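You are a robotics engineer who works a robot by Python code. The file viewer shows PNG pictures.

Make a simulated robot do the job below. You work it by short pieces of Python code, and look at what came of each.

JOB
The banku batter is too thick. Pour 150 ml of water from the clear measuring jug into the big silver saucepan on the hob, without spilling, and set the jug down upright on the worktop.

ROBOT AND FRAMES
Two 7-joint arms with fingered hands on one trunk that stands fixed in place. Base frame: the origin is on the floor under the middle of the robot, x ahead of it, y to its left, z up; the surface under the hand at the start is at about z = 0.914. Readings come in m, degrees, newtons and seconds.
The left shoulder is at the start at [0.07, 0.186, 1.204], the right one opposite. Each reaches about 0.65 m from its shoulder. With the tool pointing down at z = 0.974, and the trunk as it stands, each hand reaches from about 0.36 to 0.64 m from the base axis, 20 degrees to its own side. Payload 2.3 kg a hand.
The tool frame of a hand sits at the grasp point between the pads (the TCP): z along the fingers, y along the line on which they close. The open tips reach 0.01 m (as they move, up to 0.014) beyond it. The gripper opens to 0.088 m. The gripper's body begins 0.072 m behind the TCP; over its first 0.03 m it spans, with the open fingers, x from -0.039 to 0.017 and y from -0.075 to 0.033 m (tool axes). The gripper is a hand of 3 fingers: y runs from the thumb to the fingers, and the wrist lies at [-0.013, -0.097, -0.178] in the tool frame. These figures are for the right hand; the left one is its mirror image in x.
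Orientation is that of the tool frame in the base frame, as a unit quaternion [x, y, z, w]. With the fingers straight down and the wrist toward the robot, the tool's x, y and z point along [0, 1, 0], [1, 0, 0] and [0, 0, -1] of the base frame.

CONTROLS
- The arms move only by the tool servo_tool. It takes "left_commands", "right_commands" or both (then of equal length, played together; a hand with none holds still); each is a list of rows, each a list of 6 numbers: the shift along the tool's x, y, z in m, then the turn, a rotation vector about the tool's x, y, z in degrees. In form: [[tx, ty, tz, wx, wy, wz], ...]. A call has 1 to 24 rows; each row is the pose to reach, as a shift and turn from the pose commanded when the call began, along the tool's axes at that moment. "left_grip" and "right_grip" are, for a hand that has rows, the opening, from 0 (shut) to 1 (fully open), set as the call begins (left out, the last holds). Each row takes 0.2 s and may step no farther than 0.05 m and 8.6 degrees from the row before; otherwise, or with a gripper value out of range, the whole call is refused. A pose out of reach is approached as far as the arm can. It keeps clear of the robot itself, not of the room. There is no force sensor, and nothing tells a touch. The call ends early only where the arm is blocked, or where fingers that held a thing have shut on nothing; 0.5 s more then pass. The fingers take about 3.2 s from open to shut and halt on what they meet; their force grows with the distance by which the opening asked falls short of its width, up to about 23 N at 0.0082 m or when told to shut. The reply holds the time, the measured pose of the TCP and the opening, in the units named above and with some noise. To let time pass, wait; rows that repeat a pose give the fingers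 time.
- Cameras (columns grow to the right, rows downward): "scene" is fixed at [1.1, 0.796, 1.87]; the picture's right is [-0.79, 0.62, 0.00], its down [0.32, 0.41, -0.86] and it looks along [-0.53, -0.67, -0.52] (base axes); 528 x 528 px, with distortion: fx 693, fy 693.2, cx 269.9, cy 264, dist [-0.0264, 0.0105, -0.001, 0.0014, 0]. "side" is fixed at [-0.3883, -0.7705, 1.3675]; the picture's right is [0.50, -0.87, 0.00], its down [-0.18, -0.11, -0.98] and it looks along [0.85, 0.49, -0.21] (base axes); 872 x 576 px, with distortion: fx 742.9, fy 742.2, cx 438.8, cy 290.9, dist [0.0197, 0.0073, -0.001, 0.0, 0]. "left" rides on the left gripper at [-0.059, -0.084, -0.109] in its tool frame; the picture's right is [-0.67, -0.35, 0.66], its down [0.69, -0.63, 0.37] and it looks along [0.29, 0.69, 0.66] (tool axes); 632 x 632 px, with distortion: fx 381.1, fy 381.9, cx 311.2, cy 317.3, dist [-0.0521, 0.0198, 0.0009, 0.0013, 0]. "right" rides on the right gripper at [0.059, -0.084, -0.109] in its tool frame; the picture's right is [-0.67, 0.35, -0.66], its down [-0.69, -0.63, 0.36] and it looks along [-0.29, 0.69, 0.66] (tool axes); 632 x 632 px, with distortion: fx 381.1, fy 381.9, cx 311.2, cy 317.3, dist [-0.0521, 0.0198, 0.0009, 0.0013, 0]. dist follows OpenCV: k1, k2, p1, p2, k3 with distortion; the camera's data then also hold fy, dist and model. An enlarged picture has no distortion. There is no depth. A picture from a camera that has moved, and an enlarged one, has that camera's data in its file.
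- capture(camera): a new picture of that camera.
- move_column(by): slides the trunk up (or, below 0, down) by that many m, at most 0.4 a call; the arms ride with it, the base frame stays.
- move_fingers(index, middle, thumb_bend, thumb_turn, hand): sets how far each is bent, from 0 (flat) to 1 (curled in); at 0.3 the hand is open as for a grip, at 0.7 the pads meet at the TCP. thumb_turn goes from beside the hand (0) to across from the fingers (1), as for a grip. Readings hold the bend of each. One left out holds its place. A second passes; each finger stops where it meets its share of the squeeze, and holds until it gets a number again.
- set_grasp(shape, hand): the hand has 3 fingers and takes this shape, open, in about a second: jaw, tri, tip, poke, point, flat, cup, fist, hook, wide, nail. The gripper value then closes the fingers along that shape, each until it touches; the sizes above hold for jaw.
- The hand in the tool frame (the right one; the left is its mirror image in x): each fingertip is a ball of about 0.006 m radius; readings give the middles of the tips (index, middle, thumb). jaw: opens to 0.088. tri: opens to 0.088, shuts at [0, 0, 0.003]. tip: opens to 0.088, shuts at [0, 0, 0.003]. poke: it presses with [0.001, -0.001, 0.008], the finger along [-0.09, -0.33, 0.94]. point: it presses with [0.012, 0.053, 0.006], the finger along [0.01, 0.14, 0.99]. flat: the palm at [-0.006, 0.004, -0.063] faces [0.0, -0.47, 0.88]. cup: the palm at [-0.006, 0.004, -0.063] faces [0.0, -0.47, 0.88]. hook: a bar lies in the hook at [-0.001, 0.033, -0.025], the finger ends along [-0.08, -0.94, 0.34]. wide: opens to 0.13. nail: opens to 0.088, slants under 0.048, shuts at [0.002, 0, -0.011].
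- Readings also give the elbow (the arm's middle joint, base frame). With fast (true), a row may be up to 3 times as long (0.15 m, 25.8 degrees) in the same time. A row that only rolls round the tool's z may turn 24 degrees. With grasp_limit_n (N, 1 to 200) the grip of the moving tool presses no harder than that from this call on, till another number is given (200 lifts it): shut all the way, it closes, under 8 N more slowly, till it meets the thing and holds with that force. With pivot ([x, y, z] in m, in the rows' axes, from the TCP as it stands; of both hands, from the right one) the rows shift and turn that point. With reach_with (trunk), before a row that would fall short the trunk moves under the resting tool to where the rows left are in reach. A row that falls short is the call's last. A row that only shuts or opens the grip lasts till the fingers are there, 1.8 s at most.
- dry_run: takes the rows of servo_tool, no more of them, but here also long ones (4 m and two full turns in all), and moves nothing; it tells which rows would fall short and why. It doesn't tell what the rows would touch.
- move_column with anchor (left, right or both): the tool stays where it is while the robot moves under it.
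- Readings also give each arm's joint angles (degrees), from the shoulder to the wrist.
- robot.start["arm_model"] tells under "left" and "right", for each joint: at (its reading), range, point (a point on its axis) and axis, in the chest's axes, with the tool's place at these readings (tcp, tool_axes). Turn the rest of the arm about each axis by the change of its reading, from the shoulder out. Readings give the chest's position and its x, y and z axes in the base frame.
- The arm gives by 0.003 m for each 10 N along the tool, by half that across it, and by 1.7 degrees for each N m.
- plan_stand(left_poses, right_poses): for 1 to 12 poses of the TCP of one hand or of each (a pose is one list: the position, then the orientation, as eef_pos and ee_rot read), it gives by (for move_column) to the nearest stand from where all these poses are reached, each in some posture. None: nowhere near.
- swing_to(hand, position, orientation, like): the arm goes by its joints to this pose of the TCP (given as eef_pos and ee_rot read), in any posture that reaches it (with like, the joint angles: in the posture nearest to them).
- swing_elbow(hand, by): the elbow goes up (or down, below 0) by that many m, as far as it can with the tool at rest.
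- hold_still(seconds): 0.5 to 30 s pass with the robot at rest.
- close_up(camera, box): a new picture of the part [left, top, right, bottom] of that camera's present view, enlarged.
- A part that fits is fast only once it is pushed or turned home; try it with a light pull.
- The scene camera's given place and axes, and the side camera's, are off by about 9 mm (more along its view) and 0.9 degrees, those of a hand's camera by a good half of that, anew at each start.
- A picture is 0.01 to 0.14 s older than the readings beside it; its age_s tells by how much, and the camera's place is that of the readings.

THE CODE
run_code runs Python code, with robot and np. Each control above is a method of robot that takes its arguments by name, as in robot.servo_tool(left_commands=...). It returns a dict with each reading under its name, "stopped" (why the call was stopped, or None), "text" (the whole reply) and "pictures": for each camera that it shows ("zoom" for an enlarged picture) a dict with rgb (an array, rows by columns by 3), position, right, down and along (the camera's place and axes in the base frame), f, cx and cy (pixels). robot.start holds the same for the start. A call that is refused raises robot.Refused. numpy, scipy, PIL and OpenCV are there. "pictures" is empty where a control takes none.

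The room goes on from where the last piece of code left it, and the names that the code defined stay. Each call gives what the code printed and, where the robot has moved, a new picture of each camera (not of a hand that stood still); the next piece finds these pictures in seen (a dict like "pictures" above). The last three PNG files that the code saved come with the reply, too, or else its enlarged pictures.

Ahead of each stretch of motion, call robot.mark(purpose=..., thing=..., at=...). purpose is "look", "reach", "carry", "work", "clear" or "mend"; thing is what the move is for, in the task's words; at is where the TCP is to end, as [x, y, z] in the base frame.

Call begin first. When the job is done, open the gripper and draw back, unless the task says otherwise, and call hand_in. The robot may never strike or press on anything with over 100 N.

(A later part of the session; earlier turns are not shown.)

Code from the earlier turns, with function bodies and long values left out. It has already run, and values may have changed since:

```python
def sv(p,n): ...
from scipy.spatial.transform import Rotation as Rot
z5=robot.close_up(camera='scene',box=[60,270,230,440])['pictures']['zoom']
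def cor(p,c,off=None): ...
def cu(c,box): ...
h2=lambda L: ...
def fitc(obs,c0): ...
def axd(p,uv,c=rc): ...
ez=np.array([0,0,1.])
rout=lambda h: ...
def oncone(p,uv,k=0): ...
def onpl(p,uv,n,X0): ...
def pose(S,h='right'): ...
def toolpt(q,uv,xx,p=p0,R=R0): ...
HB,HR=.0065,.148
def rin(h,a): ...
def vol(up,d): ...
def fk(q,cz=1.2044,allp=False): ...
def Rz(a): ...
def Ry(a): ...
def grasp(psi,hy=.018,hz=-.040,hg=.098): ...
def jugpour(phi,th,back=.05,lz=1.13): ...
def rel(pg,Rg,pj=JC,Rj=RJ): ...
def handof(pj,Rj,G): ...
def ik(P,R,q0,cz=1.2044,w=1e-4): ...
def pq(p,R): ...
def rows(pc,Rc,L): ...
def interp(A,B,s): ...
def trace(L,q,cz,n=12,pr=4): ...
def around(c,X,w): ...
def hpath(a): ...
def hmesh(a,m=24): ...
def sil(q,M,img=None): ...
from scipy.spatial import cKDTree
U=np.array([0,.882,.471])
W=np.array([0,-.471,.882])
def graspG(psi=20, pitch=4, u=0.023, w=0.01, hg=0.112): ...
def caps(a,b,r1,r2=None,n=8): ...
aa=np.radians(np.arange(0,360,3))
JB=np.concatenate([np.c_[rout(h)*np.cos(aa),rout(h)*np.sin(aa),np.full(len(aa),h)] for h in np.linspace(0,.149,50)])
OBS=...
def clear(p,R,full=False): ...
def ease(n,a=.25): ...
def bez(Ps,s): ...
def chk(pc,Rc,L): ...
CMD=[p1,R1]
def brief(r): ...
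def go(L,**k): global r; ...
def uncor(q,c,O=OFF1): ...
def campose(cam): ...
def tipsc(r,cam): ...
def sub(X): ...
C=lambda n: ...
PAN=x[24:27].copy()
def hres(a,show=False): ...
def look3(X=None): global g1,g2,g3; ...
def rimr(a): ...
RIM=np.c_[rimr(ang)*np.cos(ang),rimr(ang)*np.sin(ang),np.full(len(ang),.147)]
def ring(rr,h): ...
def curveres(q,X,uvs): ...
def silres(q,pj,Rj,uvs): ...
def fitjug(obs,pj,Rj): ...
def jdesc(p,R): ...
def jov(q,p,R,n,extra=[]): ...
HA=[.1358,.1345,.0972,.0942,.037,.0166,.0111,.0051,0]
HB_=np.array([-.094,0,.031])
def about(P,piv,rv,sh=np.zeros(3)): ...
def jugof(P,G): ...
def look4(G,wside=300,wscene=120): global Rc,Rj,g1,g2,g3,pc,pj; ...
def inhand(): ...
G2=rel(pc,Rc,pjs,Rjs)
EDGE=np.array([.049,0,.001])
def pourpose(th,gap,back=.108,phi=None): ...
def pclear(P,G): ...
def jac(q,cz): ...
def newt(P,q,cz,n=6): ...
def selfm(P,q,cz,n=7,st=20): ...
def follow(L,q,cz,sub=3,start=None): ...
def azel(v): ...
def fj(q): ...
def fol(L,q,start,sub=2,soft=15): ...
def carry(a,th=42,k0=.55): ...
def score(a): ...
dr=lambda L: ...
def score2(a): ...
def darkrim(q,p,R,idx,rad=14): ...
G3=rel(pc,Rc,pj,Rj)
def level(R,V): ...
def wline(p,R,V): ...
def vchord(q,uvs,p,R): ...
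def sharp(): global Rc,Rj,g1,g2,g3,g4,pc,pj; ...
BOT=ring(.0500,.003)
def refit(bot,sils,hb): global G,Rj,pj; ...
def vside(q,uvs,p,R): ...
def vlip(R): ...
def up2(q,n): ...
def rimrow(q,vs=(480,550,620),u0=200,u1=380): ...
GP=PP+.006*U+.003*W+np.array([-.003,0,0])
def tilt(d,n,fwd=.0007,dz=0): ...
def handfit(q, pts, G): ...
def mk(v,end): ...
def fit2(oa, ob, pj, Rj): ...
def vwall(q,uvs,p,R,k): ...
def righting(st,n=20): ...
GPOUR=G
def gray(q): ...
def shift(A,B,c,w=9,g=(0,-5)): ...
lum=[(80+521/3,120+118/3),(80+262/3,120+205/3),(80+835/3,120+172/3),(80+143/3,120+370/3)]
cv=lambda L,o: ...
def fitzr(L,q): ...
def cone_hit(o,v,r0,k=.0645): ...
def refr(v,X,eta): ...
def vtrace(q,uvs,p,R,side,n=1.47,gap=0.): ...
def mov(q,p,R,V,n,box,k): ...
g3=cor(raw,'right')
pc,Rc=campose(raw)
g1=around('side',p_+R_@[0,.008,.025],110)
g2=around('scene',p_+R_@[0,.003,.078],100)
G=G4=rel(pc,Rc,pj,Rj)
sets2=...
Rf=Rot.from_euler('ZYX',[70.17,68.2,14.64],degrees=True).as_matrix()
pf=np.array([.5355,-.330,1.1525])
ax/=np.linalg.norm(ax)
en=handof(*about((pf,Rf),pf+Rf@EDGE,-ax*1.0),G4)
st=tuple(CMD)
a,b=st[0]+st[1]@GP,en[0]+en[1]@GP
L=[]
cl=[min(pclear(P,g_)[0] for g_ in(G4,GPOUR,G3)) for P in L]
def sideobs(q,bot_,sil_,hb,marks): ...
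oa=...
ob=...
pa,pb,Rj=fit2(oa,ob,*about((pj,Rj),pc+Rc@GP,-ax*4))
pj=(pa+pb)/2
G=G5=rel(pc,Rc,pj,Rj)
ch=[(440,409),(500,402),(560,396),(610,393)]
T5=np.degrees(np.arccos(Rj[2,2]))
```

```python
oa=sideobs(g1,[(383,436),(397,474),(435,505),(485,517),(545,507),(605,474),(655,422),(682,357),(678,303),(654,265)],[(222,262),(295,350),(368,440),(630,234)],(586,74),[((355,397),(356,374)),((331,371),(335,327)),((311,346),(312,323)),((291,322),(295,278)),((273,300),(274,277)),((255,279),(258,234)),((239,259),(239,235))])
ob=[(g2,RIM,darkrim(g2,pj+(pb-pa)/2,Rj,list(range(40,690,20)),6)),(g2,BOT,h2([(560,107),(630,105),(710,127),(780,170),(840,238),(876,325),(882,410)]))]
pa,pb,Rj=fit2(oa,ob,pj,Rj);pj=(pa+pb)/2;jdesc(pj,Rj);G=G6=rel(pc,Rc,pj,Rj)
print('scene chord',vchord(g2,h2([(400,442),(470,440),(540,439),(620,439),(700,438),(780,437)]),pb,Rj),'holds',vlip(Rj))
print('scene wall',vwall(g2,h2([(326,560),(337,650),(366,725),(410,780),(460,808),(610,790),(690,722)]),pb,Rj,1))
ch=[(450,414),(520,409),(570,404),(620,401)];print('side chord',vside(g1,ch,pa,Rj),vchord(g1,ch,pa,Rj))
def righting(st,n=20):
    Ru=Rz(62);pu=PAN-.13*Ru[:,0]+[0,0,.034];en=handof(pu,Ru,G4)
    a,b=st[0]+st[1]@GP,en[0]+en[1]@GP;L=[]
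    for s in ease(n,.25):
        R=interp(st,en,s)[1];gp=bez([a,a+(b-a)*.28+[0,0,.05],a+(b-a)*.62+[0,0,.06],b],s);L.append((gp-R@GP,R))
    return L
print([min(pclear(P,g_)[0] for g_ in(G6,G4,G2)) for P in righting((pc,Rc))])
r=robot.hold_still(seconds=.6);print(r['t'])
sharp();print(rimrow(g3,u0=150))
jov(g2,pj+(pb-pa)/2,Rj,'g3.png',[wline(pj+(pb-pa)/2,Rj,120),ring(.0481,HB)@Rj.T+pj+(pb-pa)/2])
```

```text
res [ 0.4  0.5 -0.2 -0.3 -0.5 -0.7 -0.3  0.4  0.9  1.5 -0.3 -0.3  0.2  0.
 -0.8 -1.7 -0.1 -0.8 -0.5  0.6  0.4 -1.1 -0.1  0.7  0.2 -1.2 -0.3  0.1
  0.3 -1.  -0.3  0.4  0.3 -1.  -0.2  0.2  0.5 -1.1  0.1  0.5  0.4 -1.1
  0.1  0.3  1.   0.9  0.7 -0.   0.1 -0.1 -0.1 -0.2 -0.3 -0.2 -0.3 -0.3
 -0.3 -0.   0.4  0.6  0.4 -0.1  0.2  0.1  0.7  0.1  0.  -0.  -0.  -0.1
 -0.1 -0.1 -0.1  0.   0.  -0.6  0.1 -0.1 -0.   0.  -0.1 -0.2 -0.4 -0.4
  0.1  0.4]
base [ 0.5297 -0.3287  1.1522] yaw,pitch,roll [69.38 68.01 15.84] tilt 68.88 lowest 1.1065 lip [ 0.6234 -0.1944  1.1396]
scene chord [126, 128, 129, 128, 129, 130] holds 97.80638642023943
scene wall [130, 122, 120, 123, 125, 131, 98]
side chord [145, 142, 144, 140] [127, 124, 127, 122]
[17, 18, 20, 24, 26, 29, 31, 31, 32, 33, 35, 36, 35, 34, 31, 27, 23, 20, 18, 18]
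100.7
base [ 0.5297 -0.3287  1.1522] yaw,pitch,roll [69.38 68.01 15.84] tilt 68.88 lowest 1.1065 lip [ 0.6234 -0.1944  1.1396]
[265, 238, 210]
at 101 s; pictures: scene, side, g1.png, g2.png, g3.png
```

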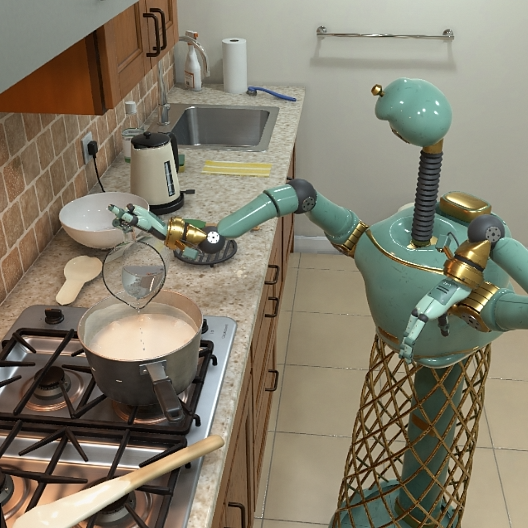

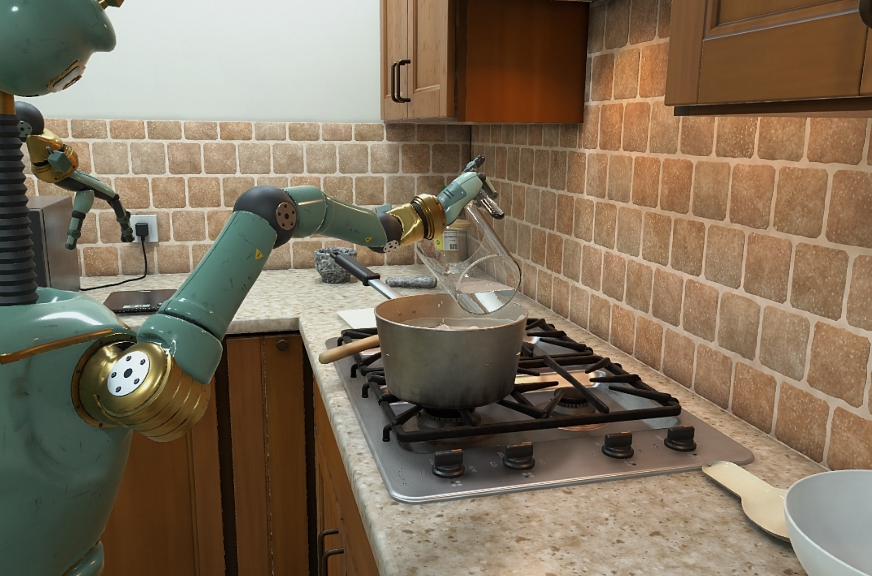

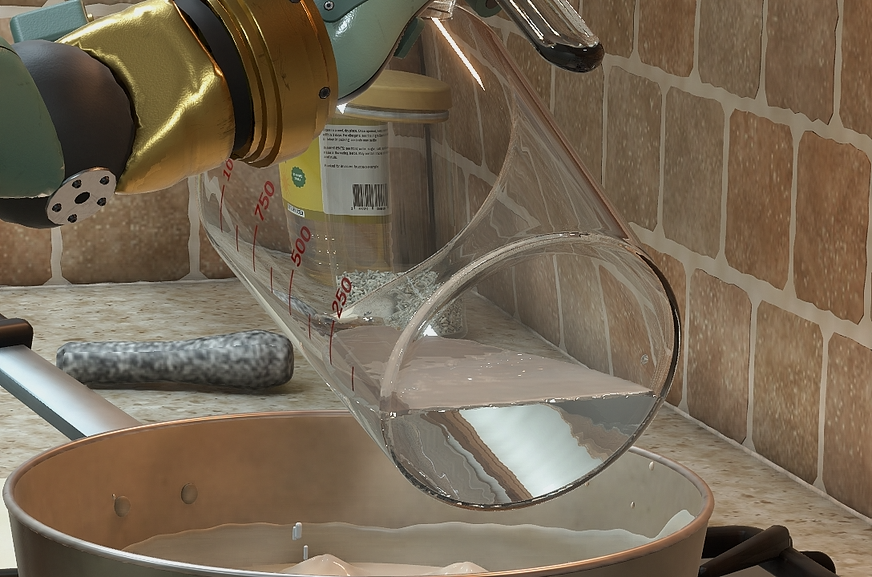

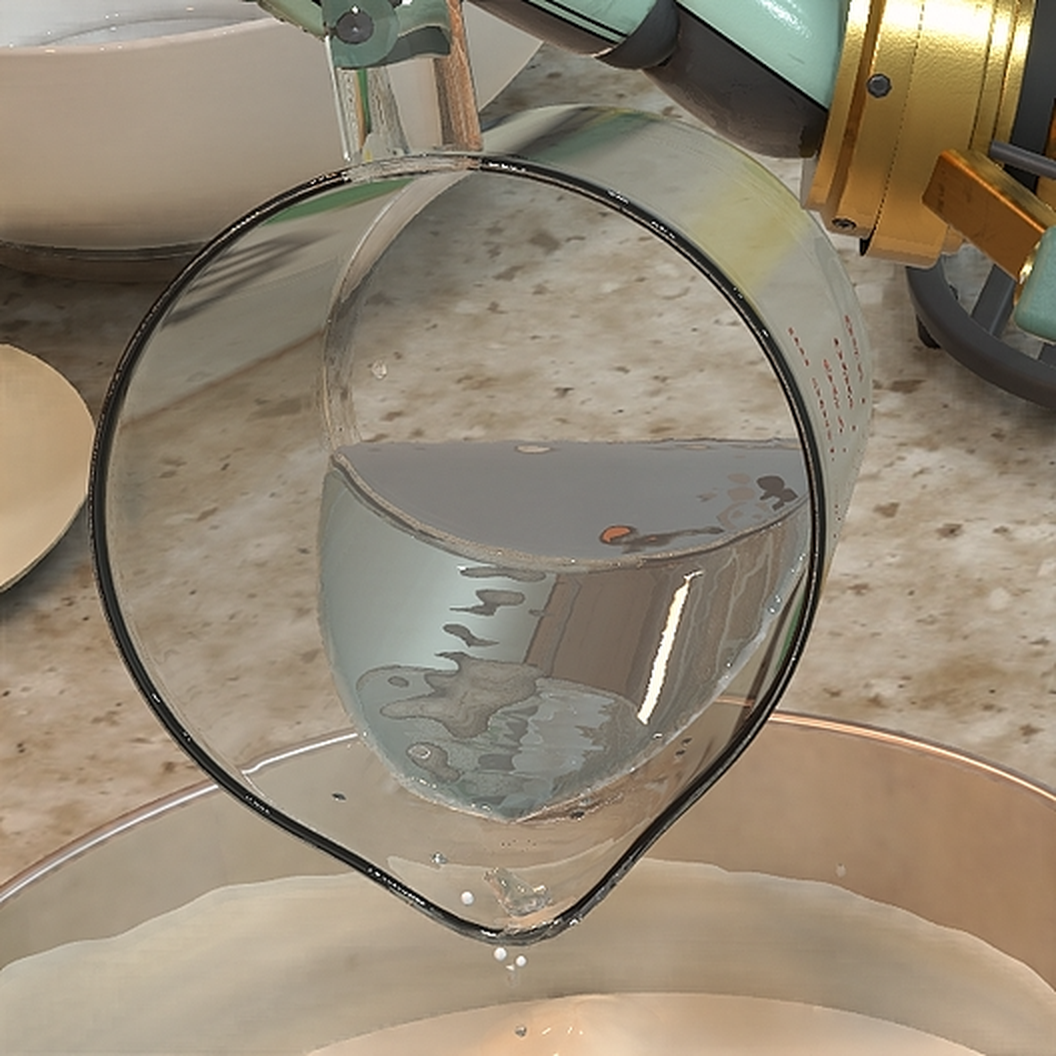

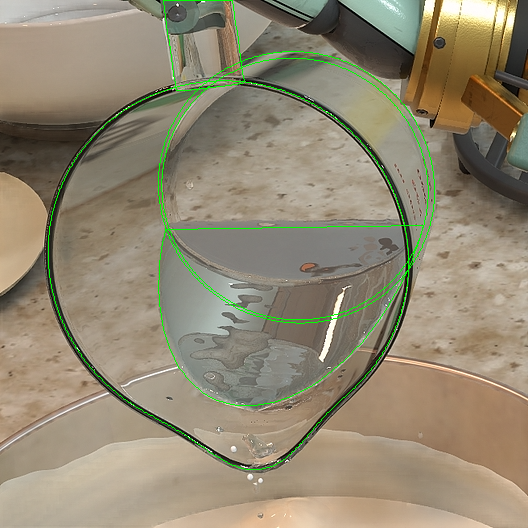

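```python
tilt(.6,2,fwd=.002,dz=0)
r=robot.hold_still(seconds=1.3);print(r['t'])
f2=around('scene',pj+Rj@[.012,0,.10],92)
Lr=righting(tuple(CMD))
robot.mark(purpose='work',thing='clear measuring jug',at=[float(v) for v in Lr[-1][0]])
go(Lr)
G=G4
raw=robot.capture(camera='right')['pictures']['right'];g3=cor(raw,'right');pc,Rc=campose(raw);pj,Rj=jugof((pc,Rc),G);jdesc(pj,Rj);print(rimrow(g3,u0=150))
g1=around('side',pj+Rj@[-.005,0,.025],110);g2=around('scene',pj+Rj@[0,0,.078],100)
sv(f2,'f2.png');sv(g1,'g1.png');up2(g2,'g2.png')
PAN_NOW=cu('scene',[60,270,230,440]);print([shift(gray(z5),gray(PAN_NOW),c,7) for c in lum[:3]])
```

```text
{'t': 104.4, 'stopped': None, 'right_eef_pos': [0.6359, -0.2848, 1.2616], 'right_ee_rot': [0.744, 0.319, 0.452, 0.375], 'right_gripper_width': 0.0, 'right_bend': [1.0, 1.0, 0.77, 0.12], 'right_fingertips': [[0.0062, -0.0021, -0.0539], [-0.0082, -0.0023, -0.057], [0.0414, 0.0394, -0.0357]], 'right_joint angles': [137.9, -2.6, -7.6, 64.5, 48.9, 41.4, -14.6], 'right_elbow': [0.2405, -0.1778, 1.2693], 'chest position': [0.0056, 0.0007, 1.1138]}
["right joints allow a turn about the tool's z of: [40.0, -100.0]"]
err mm [-0.2 -0.4 -0.5] deg [-0.01  0.16  0.38]
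105.7
{'t': 110.9, 'stopped': None, 'right_eef_pos': [0.5574, -0.4228, 1.251], 'right_ee_rot': [0.621, -0.092, 0.778, 0.033], 'right_gripper_width': 0.0, 'right_bend': [1.0, 1.0, 0.77, 0.13], 'right_fingertips': [[0.0061, -0.0038, -0.0537], [-0.008, -0.002, -0.0557], [0.0414, 0.0394, -0.0357]], 'right_joint angles': [148.4, 23.4, 0.9, 82.6, 38.8, 54.2, 49.0], 'right_elbow': [0.2001, -0.2791, 1.2795], 'chest position': [0.0045, -0.0008, 1.1146]}
["right joints allow a turn about the tool's z of: [210.0, -360.0]"]
err mm [-0.6  0.8 -0.5] deg [-0.2   0.09  0.28]
base [ 0.551  -0.334   1.1207] yaw,pitch,roll [62.29  0.19 -0.04] tilt 0.19 lowest 1.1205 lip [ 0.5842 -0.2706  1.2685]
[299, 288, 274]
[array([ 0.99, -0.4 , -5.2 ]), array([ 0.96, -1.3 , -5.15]), array([ 0.99,  0.2 , -5.2 ])]
at 111 s; pictures: scene, right, side, f2.png, g1.png, g2.png
```

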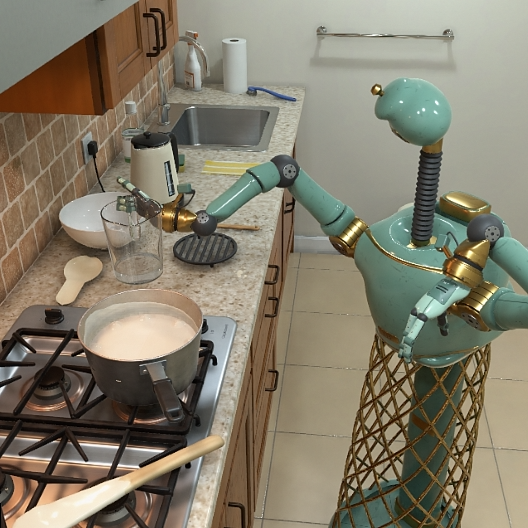

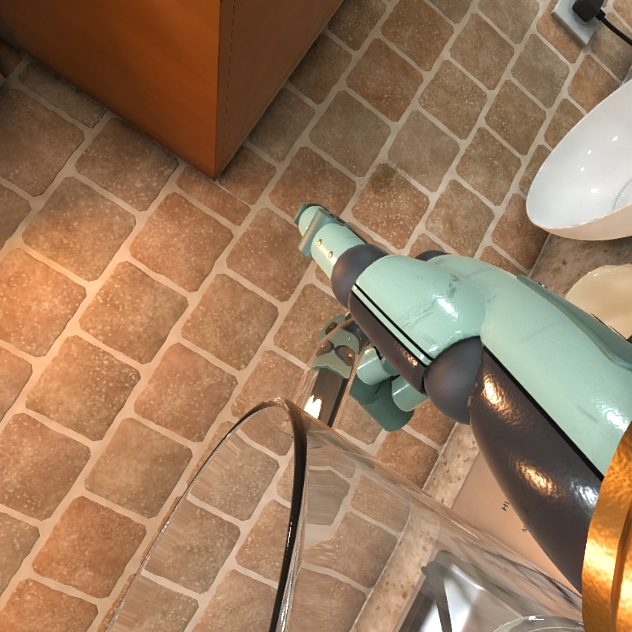

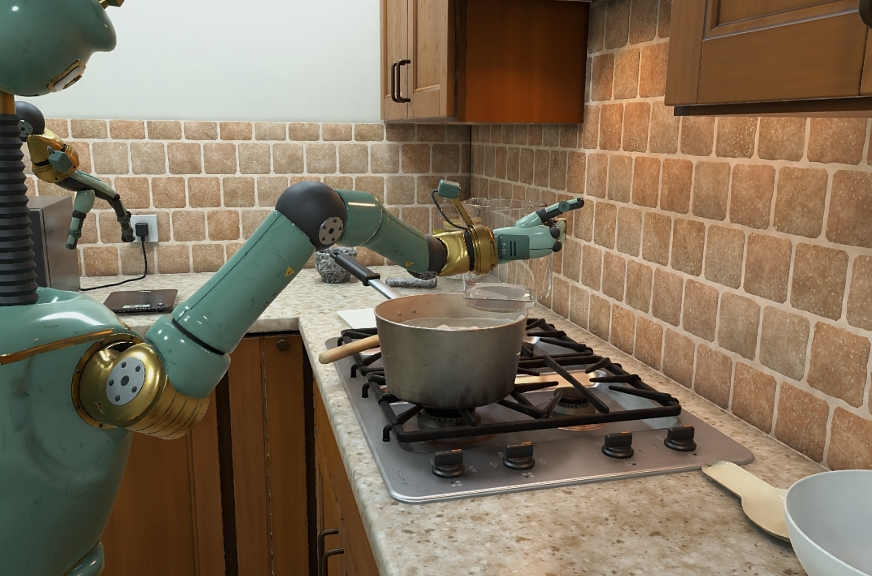

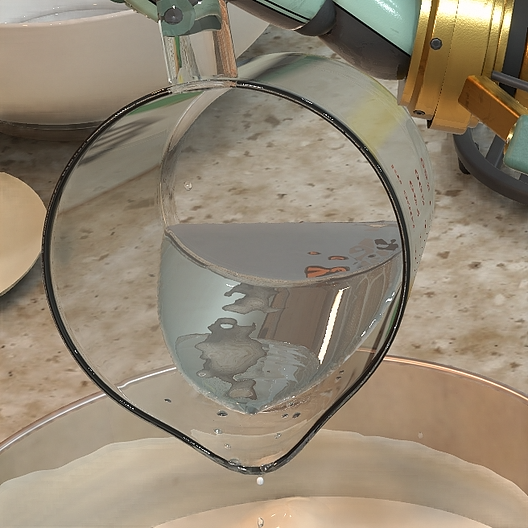

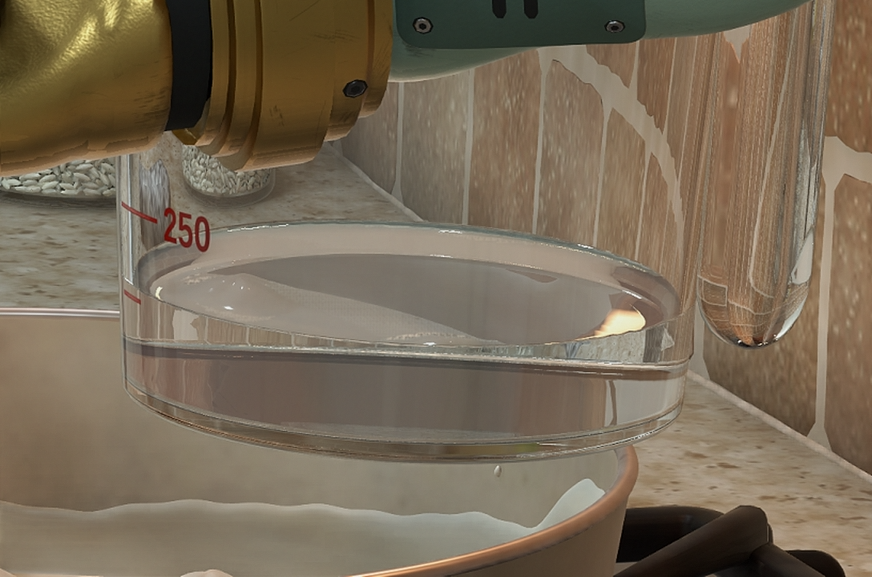

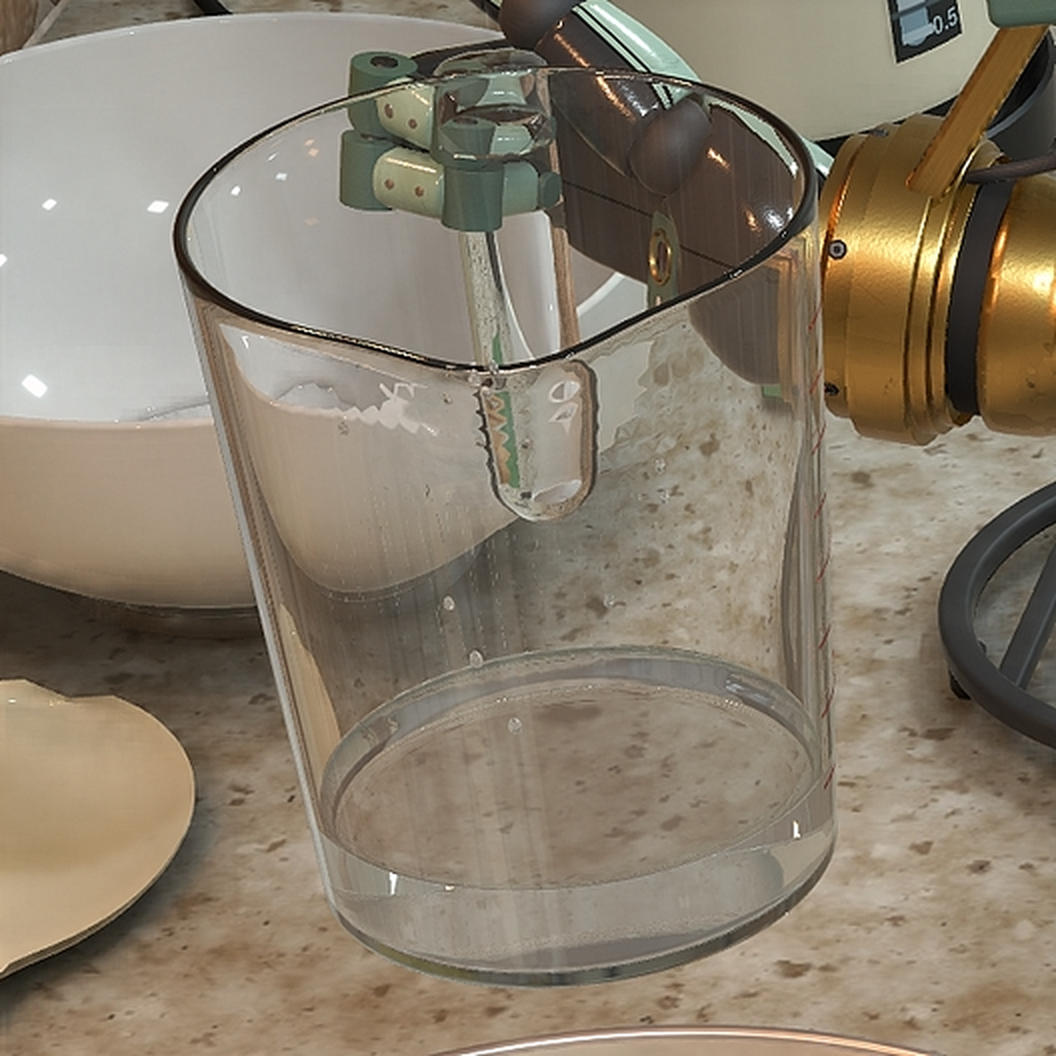

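```python
oa=[(g1,BOT,[(127,394),(165,418),(235,441),(325,455),(425,463),(525,461),(605,451),(660,431)]),(g1,'s',[(123,350),(117,180),(689,360),(702,200)]),(g1,HB_,(752,342)),
(g1,mk(125,0),(125,291)),(g1,mk(125,1),(141,301)),(g1,mk(250,0),(122,204)),(g1,mk(250,1),(157,222))]
ob=[(g2,RIM,h2([(180,240),(195,195),(245,147),(310,111),(380,90),(580,70),(680,82),(760,120),(808,185),(785,235),(720,281),(640,321),(560,355),(480,370),(420,358),(340,339),(260,317),(205,288)])),
(g2,BOT,h2([(340,920),(400,962),(480,983),(580,986),(680,968),(760,934),(820,880)])),(g2,'s',h2([(192,320),(250,582),(318,875),(821,300),(830,585),(838,805)])),(g2,HB_,h2([(546,515)])[0])]
pa,pb,Rj=fit2(oa,ob,pj,Rj);pj=(pa+pb)/2;jdesc(pj,Rj);G=G7=rel(pc,Rc,pj,Rj);inhand()
sets2=dict(side=(g1,[(200,314),(300,333),(400,343),(500,346),(600,338)],[(200,232),(280,223),(380,222),(480,228),(580,245)],pa,Rj),
scene=(g2,h2([(380,868),(460,887),(540,889),(620,881),(700,861),(770,826)]),h2([(380,704),(460,667),(540,650),(620,646),(700,656),(770,680)]),pb,Rj))
for k,(q,nr,fr,p,R) in sets2.items():
    a_,b_=vtrace(q,nr,p,R,0,gap=.0003),vtrace(q,fr,p,R,1,gap=.0003);print(k,np.round(a_),np.round(b_),round((a_.mean()+b_.mean())/2,1))
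CMD[:]=pc,Rc
PUT=np.array([.392,-.600,.911]);YAW=58
Gc=(G7[0]*.3+G4[0]*.7,interp((pc,G7[1]),(pc,G4[1]),.9)[1])
en=handof(PUT+[0,0,.008],Rz(YAW),Gc)
Lb=[(bez([pc,pc+[-.05,-.10,.005],en[0]+[.005,.02,.13],en[0]],s),interp((pc,Rc),en,s)[1]) for s in ease(22,.35)]
print(chk(pc,Rc,Lb))
for P,q in list(zip(Lb,fol(Lb,np.array(r['right_joint angles']),(pc,Rc))))[1::2]: print(np.round(q),jugof(P,G7)[0],pclear(P,G7),clear(*P)['bowl'],clear(*P)['trivet'])
dr(Lb+[(en[0]-[0,0,.012],en[1])])
```

```text
res [ 0.2  0.4 -0.   0.  -0.2 -0.2 -0.2  0.1 -0.4 -0.2  0.8 -0.4  0.1  1.2
  0.6  0.2 -0.  -0.1  0.7 -0.1  0.1 -0.5  0.1  0.4  0.  -0.6 -0.4  0.
  0.1  1.6  0.5 -0.1 -0.  -0.5  0.6  0.1  0.2 -0.1 -0.  -0.4  0.3  0.7
  0.5  0.1 -0.2 -0.2  0.   0.3  0.8  0.7  0.5  0.4  0.5  0.  -0.6  0.
 -0.  -0.1]
base [ 0.5486 -0.3315  1.1223] yaw,pitch,roll [63.05 -0.57  1.17] tilt 1.3 lowest 1.1212 lip [ 0.5828 -0.2709  1.271 ]
0.08 x,u,w [-0.0356  0.0051 -0.0005]
0.1 x,u,w [-0.0162  0.0062  0.0039]
0.12 x,u,w [0.0033 0.0073 0.0084]
e,n,z in x,u,w [[-0.1499  0.1938  0.9695]
 [-0.7095 -0.7039  0.0311]
 [ 0.6885 -0.6832  0.243 ]]
[ 0.0061 -0.0025  0.0119]
[-0.008  -0.0019  0.0093]
[0.0414 0.0441 0.0074]
side [139. 136. 131. 126. 122.] [147. 143. 139. 136. 131.] 135.1
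scene [134. 139. 143. 143. 141. 141.] [128. 127. 126. 125. 125. 132.] 133.7
(np.float64(0.02993390237888638), np.float64(0.3054615491822452))
[148.  24.   1.  82.  39.  53.  48.] [ 0.5459 -0.337   1.1225] (32, 116, 1.121, 1) ('middle', 342.6) ('wrist', 362.8)
[150.  26.  -1.  83.  36.  52.  49.] [ 0.5373 -0.3539  1.1221] (32, 126, 1.121, 1) ('middle', 327.4) ('wrist', 349.8)
[153.  31.  -5.  85.  31.  51.  51.] [ 0.5211 -0.3834  1.1183] (33, 145, 1.117, 1) ('middle', 299.4) ('wrist', 325.5)
[158.  38. -10.  86.  22.  48.  54.] [ 0.4958 -0.426   1.1067] (68, 176, 1.106, 1) ('middle', 256.5) ('wrist', 287.1)
[162.  46. -17.  86.  10.  45.  59.] [ 0.4666 -0.4724  1.0856] (120, 214, 1.085, 1) ('middle', 206.6) ('wrist', 241.3)
[165.  53. -25.  82.  -2.  43.  68.] [ 0.4387 -0.5155  1.0564] (169, 253, 1.055, 1) ('middle', 156.0) ('wrist', 193.5)
[162.  59. -30.  76. -14.  42.  79.] [ 0.4148 -0.5525  1.0196] (211, 290, 1.018, 1) ('middle', 105.8) ('wrist', 144.8)
[155.  67. -28.  68. -23.  43.  87.] [ 0.3989 -0.5785  0.9798] (240, 318, 0.979, 1) ('middle', 59.9) ('wrist', 99.7)
[143.  74. -16.  60. -29.  42.  89.] [ 0.3921 -0.5914  0.948 ] (253, 335, 0.947, 1) ('middle', 26.2) ('wrist', 66.4)
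[128.  75.  -4.  56. -30.  43.  93.] [ 0.3901 -0.5964  0.9275] (258, 340, 0.926, 1) ('middle', 5.4) ('wrist', 45.6)
[122.  75.  -1.  54. -30.  44.  95.] [ 0.3899 -0.5976  0.9205] (260, 340, 0.919, 1) ('middle', -1.1) ('wrist', 38.5)
every row is in reach
at 111 s; pictures: scene, side
```

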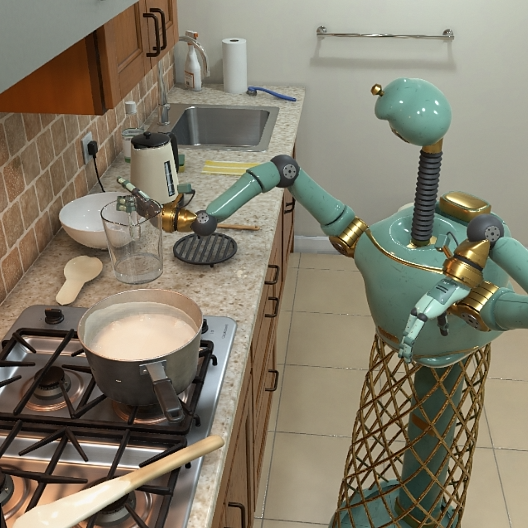

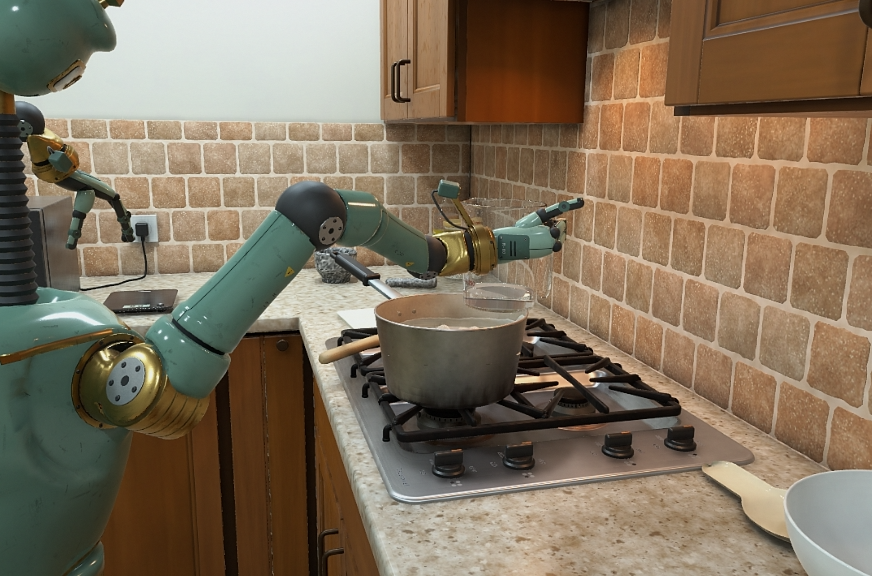

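```python
def setobs(p,R):
    OBS['handle']=cKDTree(hmesh(HA,40).reshape(-1,3)@R.T+p);OBS['body']=cKDTree(JB@R.T+p)
OBS['bowl']=cKDTree(np.concatenate([np.c_[.376+r_*np.cos(aa),-.853+r_*np.sin(aa),np.full(len(aa),z)] for r_,z in((.125,1.016),(.123,1.0),(.118,.98))]))
for PUT,YAW in(([.382,-.574,.911],45),([.382,-.574,.911],52),([.388,-.572,.911],48)):
    PUT=np.array(PUT);setobs(PUT,Rz(YAW));p,R=handof(PUT,Rz(YAW),Gc);print(PUT,YAW,clear(p,R,True),R@U,R@W)
    for d in(.01,.02,.035,.05): print(d,clear(p-d*(R@W),R))
en=handof(PUT+[0,0,.008],Rz(YAW),Gc)
Lb=[(bez([pc,pc+[-.05,-.10,.005],en[0]+[.005,.02,.13],en[0]],s),interp((pc,Rc),en,s)[1]) for s in ease(22,.35)]
for P,q in list(zip(Lb,fol(Lb,np.array(r['right_joint angles']),(pc,Rc))))[1::4]: print(np.round(q),jugof(P,G7)[0],pclear(P,G7))
dr(Lb+[(en[0]-[0,0,.012],en[1]),(en[0]-.05*(en[1]@W),en[1])])
```

```text
[ 0.382 -0.574  0.911] 45 {'handle': {'index': 9.4, 'middle': 5.7, 'thumb': -2.6, 'palm': -4.1, 'wrist': 41.8}, 'body': ('wrist', 4.4), 'bowl': ('middle', 35.7), 'trivet': ('wrist', 36.3)} [ 0.0082 -0.9998  0.0093] [0.971  0.0102 0.2382]
0.01 {'handle': ('thumb', 4.7), 'body': ('wrist', 14.0), 'bowl': ('middle', 38.1), 'trivet': ('wrist', 31.8)}
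0.02 {'handle': ('thumb', 12.9), 'body': ('wrist', 23.8), 'bowl': ('middle', 41.2), 'trivet': ('wrist', 28.0)}
0.035 {'handle': ('thumb', 26.2), 'body': ('wrist', 38.4), 'bowl': ('middle', 47.0), 'trivet': ('wrist', 23.6)}
0.05 {'handle': ('index', 34.4), 'body': ('wrist', 53.0), 'bowl': ('middle', 53.7), 'trivet': ('wrist', 19.7)}
[ 0.382 -0.574  0.911] 52 {'handle': {'index': 9.4, 'middle': 5.7, 'thumb': -2.6, 'palm': -4.1, 'wrist': 41.8}, 'body': ('wrist', 4.4), 'bowl': ('middle', 27.7), 'trivet': ('wrist', 33.9)} [ 0.13   -0.9914  0.0093] [0.9626 0.1284 0.2382]
0.01 {'handle': ('thumb', 4.7), 'body': ('wrist', 14.0), 'bowl': ('middle', 28.0), 'trivet': ('wrist', 30.0)}
0.02 {'handle': ('thumb', 12.9), 'body': ('wrist', 23.8), 'bowl': ('middle', 29.1), 'trivet': ('wrist', 26.8)}
0.035 {'handle': ('thumb', 26.2), 'body': ('wrist', 38.4), 'bowl': ('middle', 32.4), 'trivet': ('wrist', 22.8)}
0.05 {'handle': ('index', 34.4), 'body': ('wrist', 53.0), 'bowl': ('middle', 36.8), 'trivet': ('wrist', 19.0)}
[ 0.388 -0.572  0.911] 48 {'handle': {'index': 9.4, 'middle': 5.7, 'thumb': -2.6, 'palm': -4.1, 'wrist': 41.8}, 'body': ('wrist', 4.4), 'bowl': ('middle', 32.6), 'trivet': ('wrist', 37.1)} [ 0.0605 -0.998   0.0093] [0.9692 0.061  0.2382]
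0.01 {'handle': ('thumb', 4.7), 'body': ('wrist', 14.0), 'bowl': ('middle', 33.8), 'trivet': ('wrist', 32.3)}
0.02 {'handle': ('thumb', 12.9), 'body': ('wrist', 23.8), 'bowl': ('middle', 35.7), 'trivet': ('wrist', 28.2)}
0.035 {'handle': ('thumb', 26.2), 'body': ('wrist', 38.4), 'bowl': ('middle', 40.0), 'trivet': ('wrist', 23.4)}
0.05 {'handle': ('index', 34.4), 'body': ('wrist', 53.0), 'bowl': ('middle', 45.3), 'trivet': ('wrist', 19.5)}
[148.  23.   1.  82.  39.  54.  48.] [ 0.5462 -0.337   1.1225] (32, 116, 1.121, 1)
[153.  29.  -4.  85.  33.  52.  50.] [ 0.5223 -0.3811  1.1183] (32, 142, 1.117, 1)
[162.  41. -18.  91.  17.  52.  58.] [ 0.4658 -0.4605  1.0856] (110, 201, 1.085, 1)
[161.  50. -34.  90.   1.  55.  77.] [ 0.4106 -0.5293  1.0196] (194, 264, 1.018, 1)
[149.  61. -31.  82.  -5.  60.  83.] [ 0.3876 -0.5632  0.948 ] (232, 299, 0.947, 1)
[140.  67. -23.  77.  -7.  62.  82.] [ 0.3863 -0.5693  0.9205] (238, 305, 0.919, 1)
every row is in reach
at 111 s; pictures: scene, side
```

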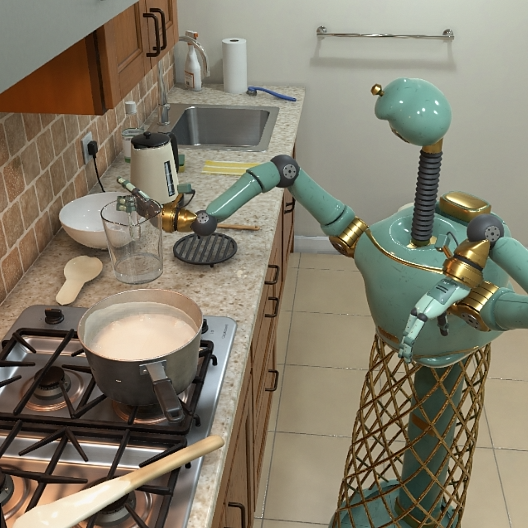

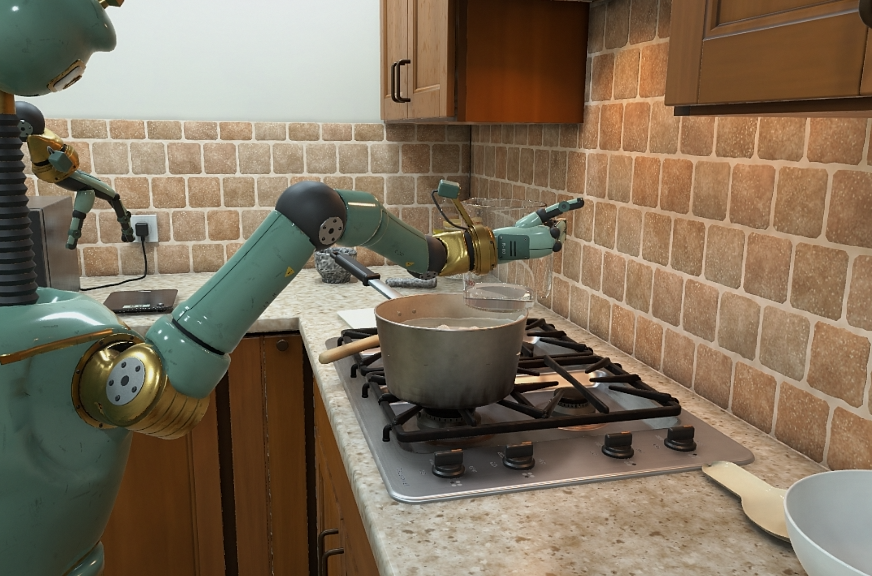

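```python
robot.mark(purpose='carry',thing='clear measuring jug',at=[float(v) for v in en[0]-[0,0,.009]])
go(Lb)
look4(G7,300,120);print(rimrow(g3,u0=150))
```

```text
{'t': 116.4, 'stopped': None, 'right_eef_pos': [0.3718, -0.6599, 1.0503], 'right_ee_rot': [0.605, -0.171, 0.767, 0.129], 'right_gripper_width': 0.0, 'right_bend': [1.0, 1.0, 0.77, 0.13], 'right_fingertips': [[0.0061, -0.0038, -0.0537], [-0.008, -0.002, -0.0557], [0.0414, 0.0394, -0.0357]], 'right_joint angles': [138.1, 64.6, -23.7, 76.8, -5.4, 62.0, 85.0], 'right_elbow': [0.147, -0.3958, 1.1664], 'chest position': [0.0039, -0.002, 1.1139]}
["right joints allow a turn about the tool's z of: [40.0, -50.0]"]
err mm [-0.9  0.5  2.3] deg [ 0.23  0.21 -0.07]
predicted:
base [ 0.3855 -0.569   0.9217] yaw,pitch,roll [48.59 -0.87  1.39] tilt 1.64 lowest 0.9203 lip [ 0.4337 -0.5198  1.0708]
[305, 298, 287]
at 116 s; pictures: scene, right, side, g1.png, g2.png
```

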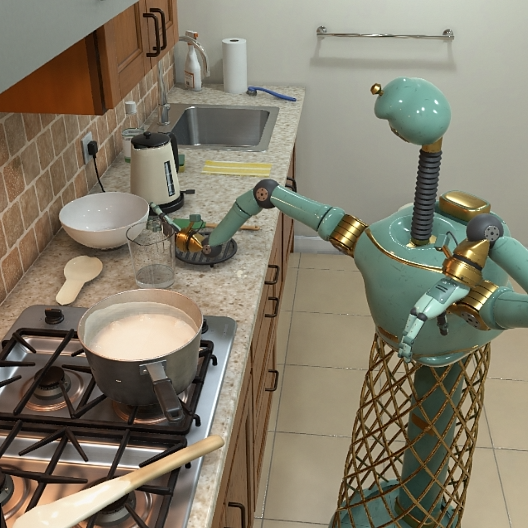

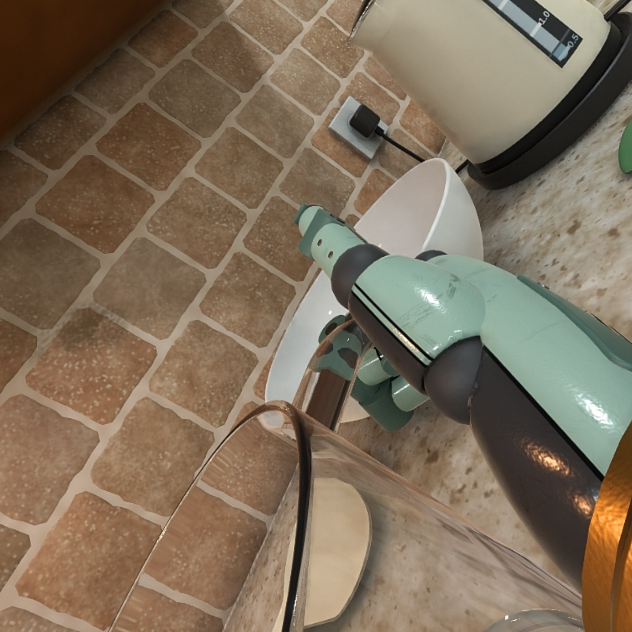

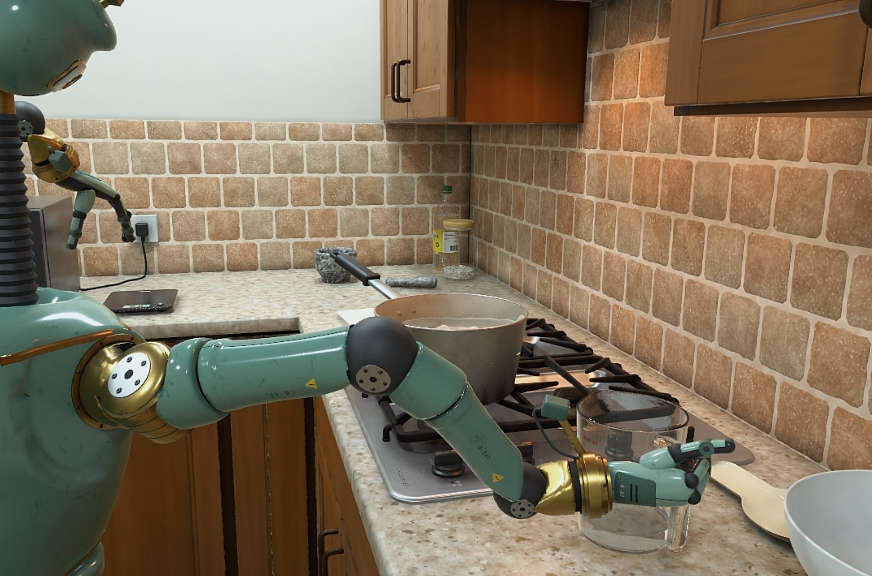

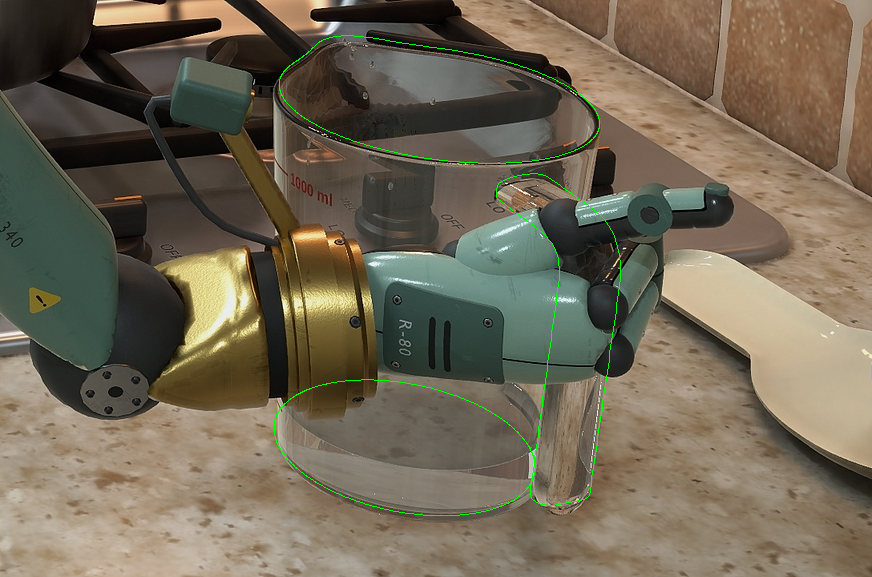

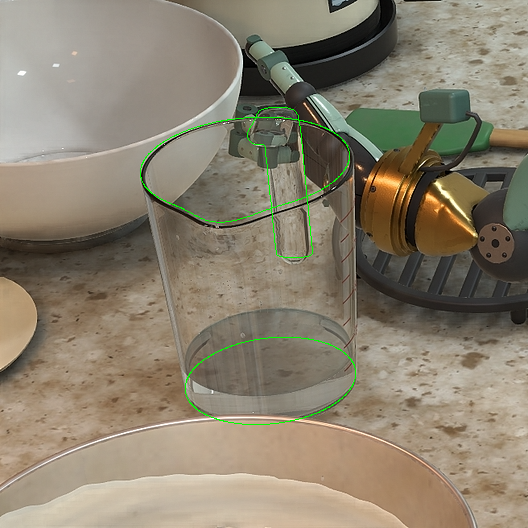

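```python
st=tuple(CMD)
go([(st[0]-np.array([0,0,.0108])*s,st[1]) for s in ease(5,.45)])
look4(G4,300,120);print(rimrow(g3,u0=150))
o1_=darkrim(g1,pj,Rj,list(range(60,300,16))+list(range(480,690,16)),8);o2_=darkrim(g2,pj,Rj,list(range(80,600,16)),6)
p_,R_=fitjug([(g1,RIM,o1_),(g2,RIM,o2_)],pj,Rj);jdesc(p_,R_)
```

```text
{'t': 117.6, 'stopped': None, 'right_eef_pos': [0.3726, -0.6605, 1.0398], 'right_ee_rot': [0.604, -0.171, 0.768, 0.13], 'right_gripper_width': 0.0, 'right_bend': [1.0, 1.0, 0.77, 0.13], 'right_fingertips': [[0.0061, -0.0038, -0.0537], [-0.008, -0.002, -0.0557], [0.0414, 0.0394, -0.0357]], 'right_joint angles': [133.2, 66.1, -19.2, 74.7, -6.1, 62.2, 85.1], 'right_elbow': [0.1452, -0.3985, 1.1595], 'chest position': [0.0039, -0.0017, 1.1156]}
["right joints allow a turn about the tool's z of: [50.0, -50.0]"]
err mm [-0.1 -0.1  2.6] deg [ 0.13  0.07 -0.16]
predicted:
base [ 0.3877 -0.5717  0.911 ] yaw,pitch,roll [47.7  -0.09  0.12] tilt 0.15 lowest 0.9108 lip [ 0.4355 -0.5196  1.0591]
[303, 296, 284]
res [-0.2 -0.3  0.3 -0.1 -0.1 -0.2 -0.5 -2.5  2.1  1.1 -0.6  0.  -0.   0.
 -0.7 -0.1  0.3  0.5  0.8 -0.1  0.1 -0.   0.1  0.2  0.3  0.4  0.4  0.
 -0.1 -0.3 -0.4 -0.3 -0.   0.1 -0.   0.2  1.   0.8  0.4  0.2 -0.  -0.2
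  0.1 -0.4 -0.4 -0.9  0.   0.8]
base [ 0.3852 -0.5712  0.9113] yaw,pitch,roll [47.65 -0.28  0.71] tilt 0.76 lowest 0.9106 lip [ 0.4339 -0.5205  1.0596]
at 118 s; pictures: scene, right, side, g1.png, g2.png
```

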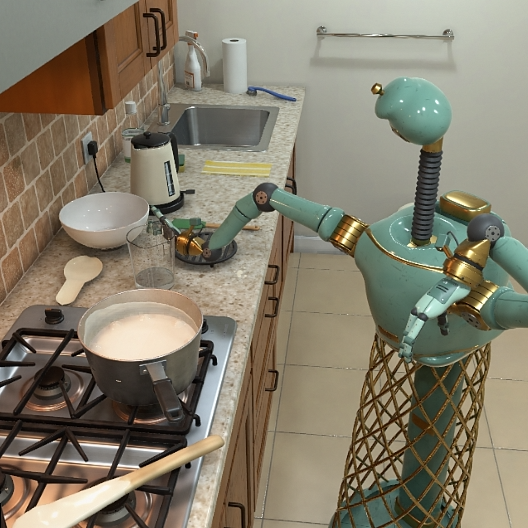

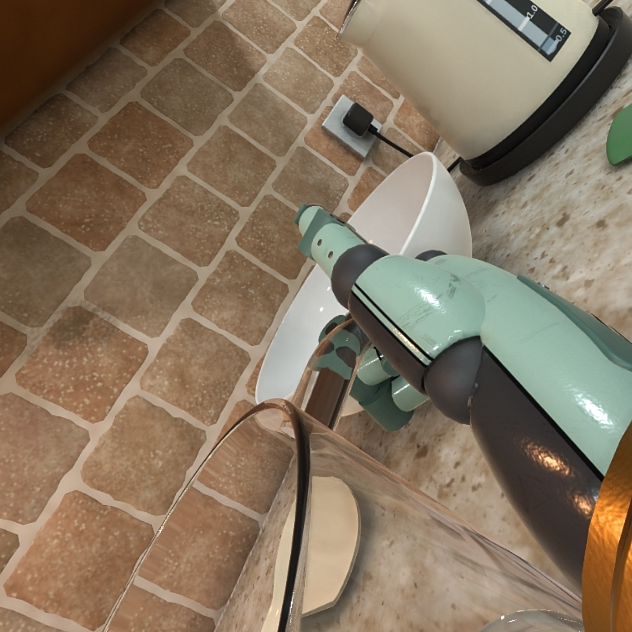

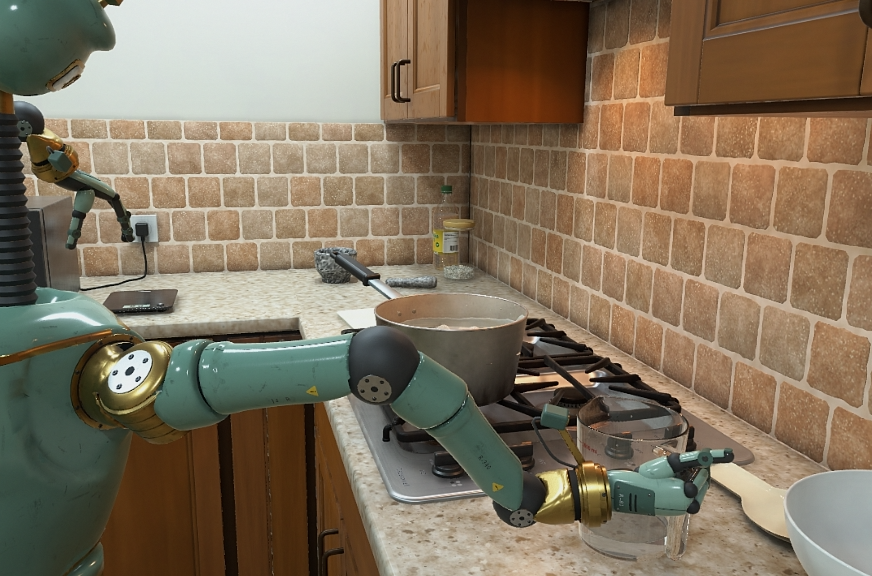

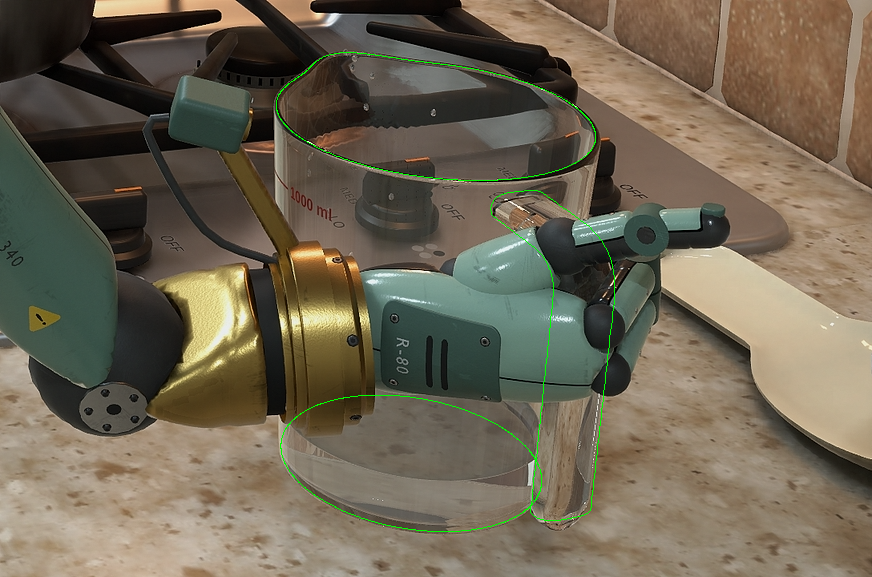

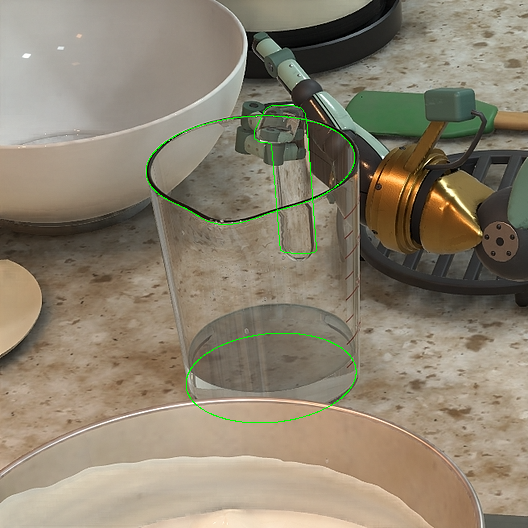

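```python
PUTp,PUTR=p_.copy(),Rz(47.7);setobs(np.array([.3862,-.572,.911]),PUTR)
END=pc+np.array([-.11,.02,.13])
robot.mark(purpose='clear',thing='clear measuring jug',at=[float(v) for v in END])
go([tuple(CMD)]*7,right_grip=1.)
look4(G4,300,120)
```

```text
{'t': 119.8, 'stopped': None, 'right_eef_pos': [0.3726, -0.6609, 1.0389], 'right_ee_rot': [0.603, -0.17, 0.769, 0.131], 'right_gripper_width': 0.04, 'right_bend': [0.6, 0.53, 0.77, 0.13], 'right_fingertips': [[0.0075, 0.0278, -0.0143], [-0.0089, 0.0307, -0.0084], [0.0412, 0.0413, -0.0357]], 'right_joint angles': [132.2, 66.3, -18.3, 74.3, -6.3, 62.5, 85.2], 'right_elbow': [0.1473, -0.399, 1.1532], 'chest position': [0.0043, -0.0017, 1.1155]}
["right joints allow a turn about the tool's z of: [50.0, -50.0]"]
err mm [-0.1 -0.5  1.7] deg [-0.06 -0.05 -0.19]
predicted:
base [ 0.3887 -0.5734  0.9094] yaw,pitch,roll [47.82 -0.07 -0.12] tilt 0.14 lowest 0.9093 lip [ 0.4361 -0.5207  1.0575]
at 120 s; pictures: scene, right, side, g1.png, g2.png
```

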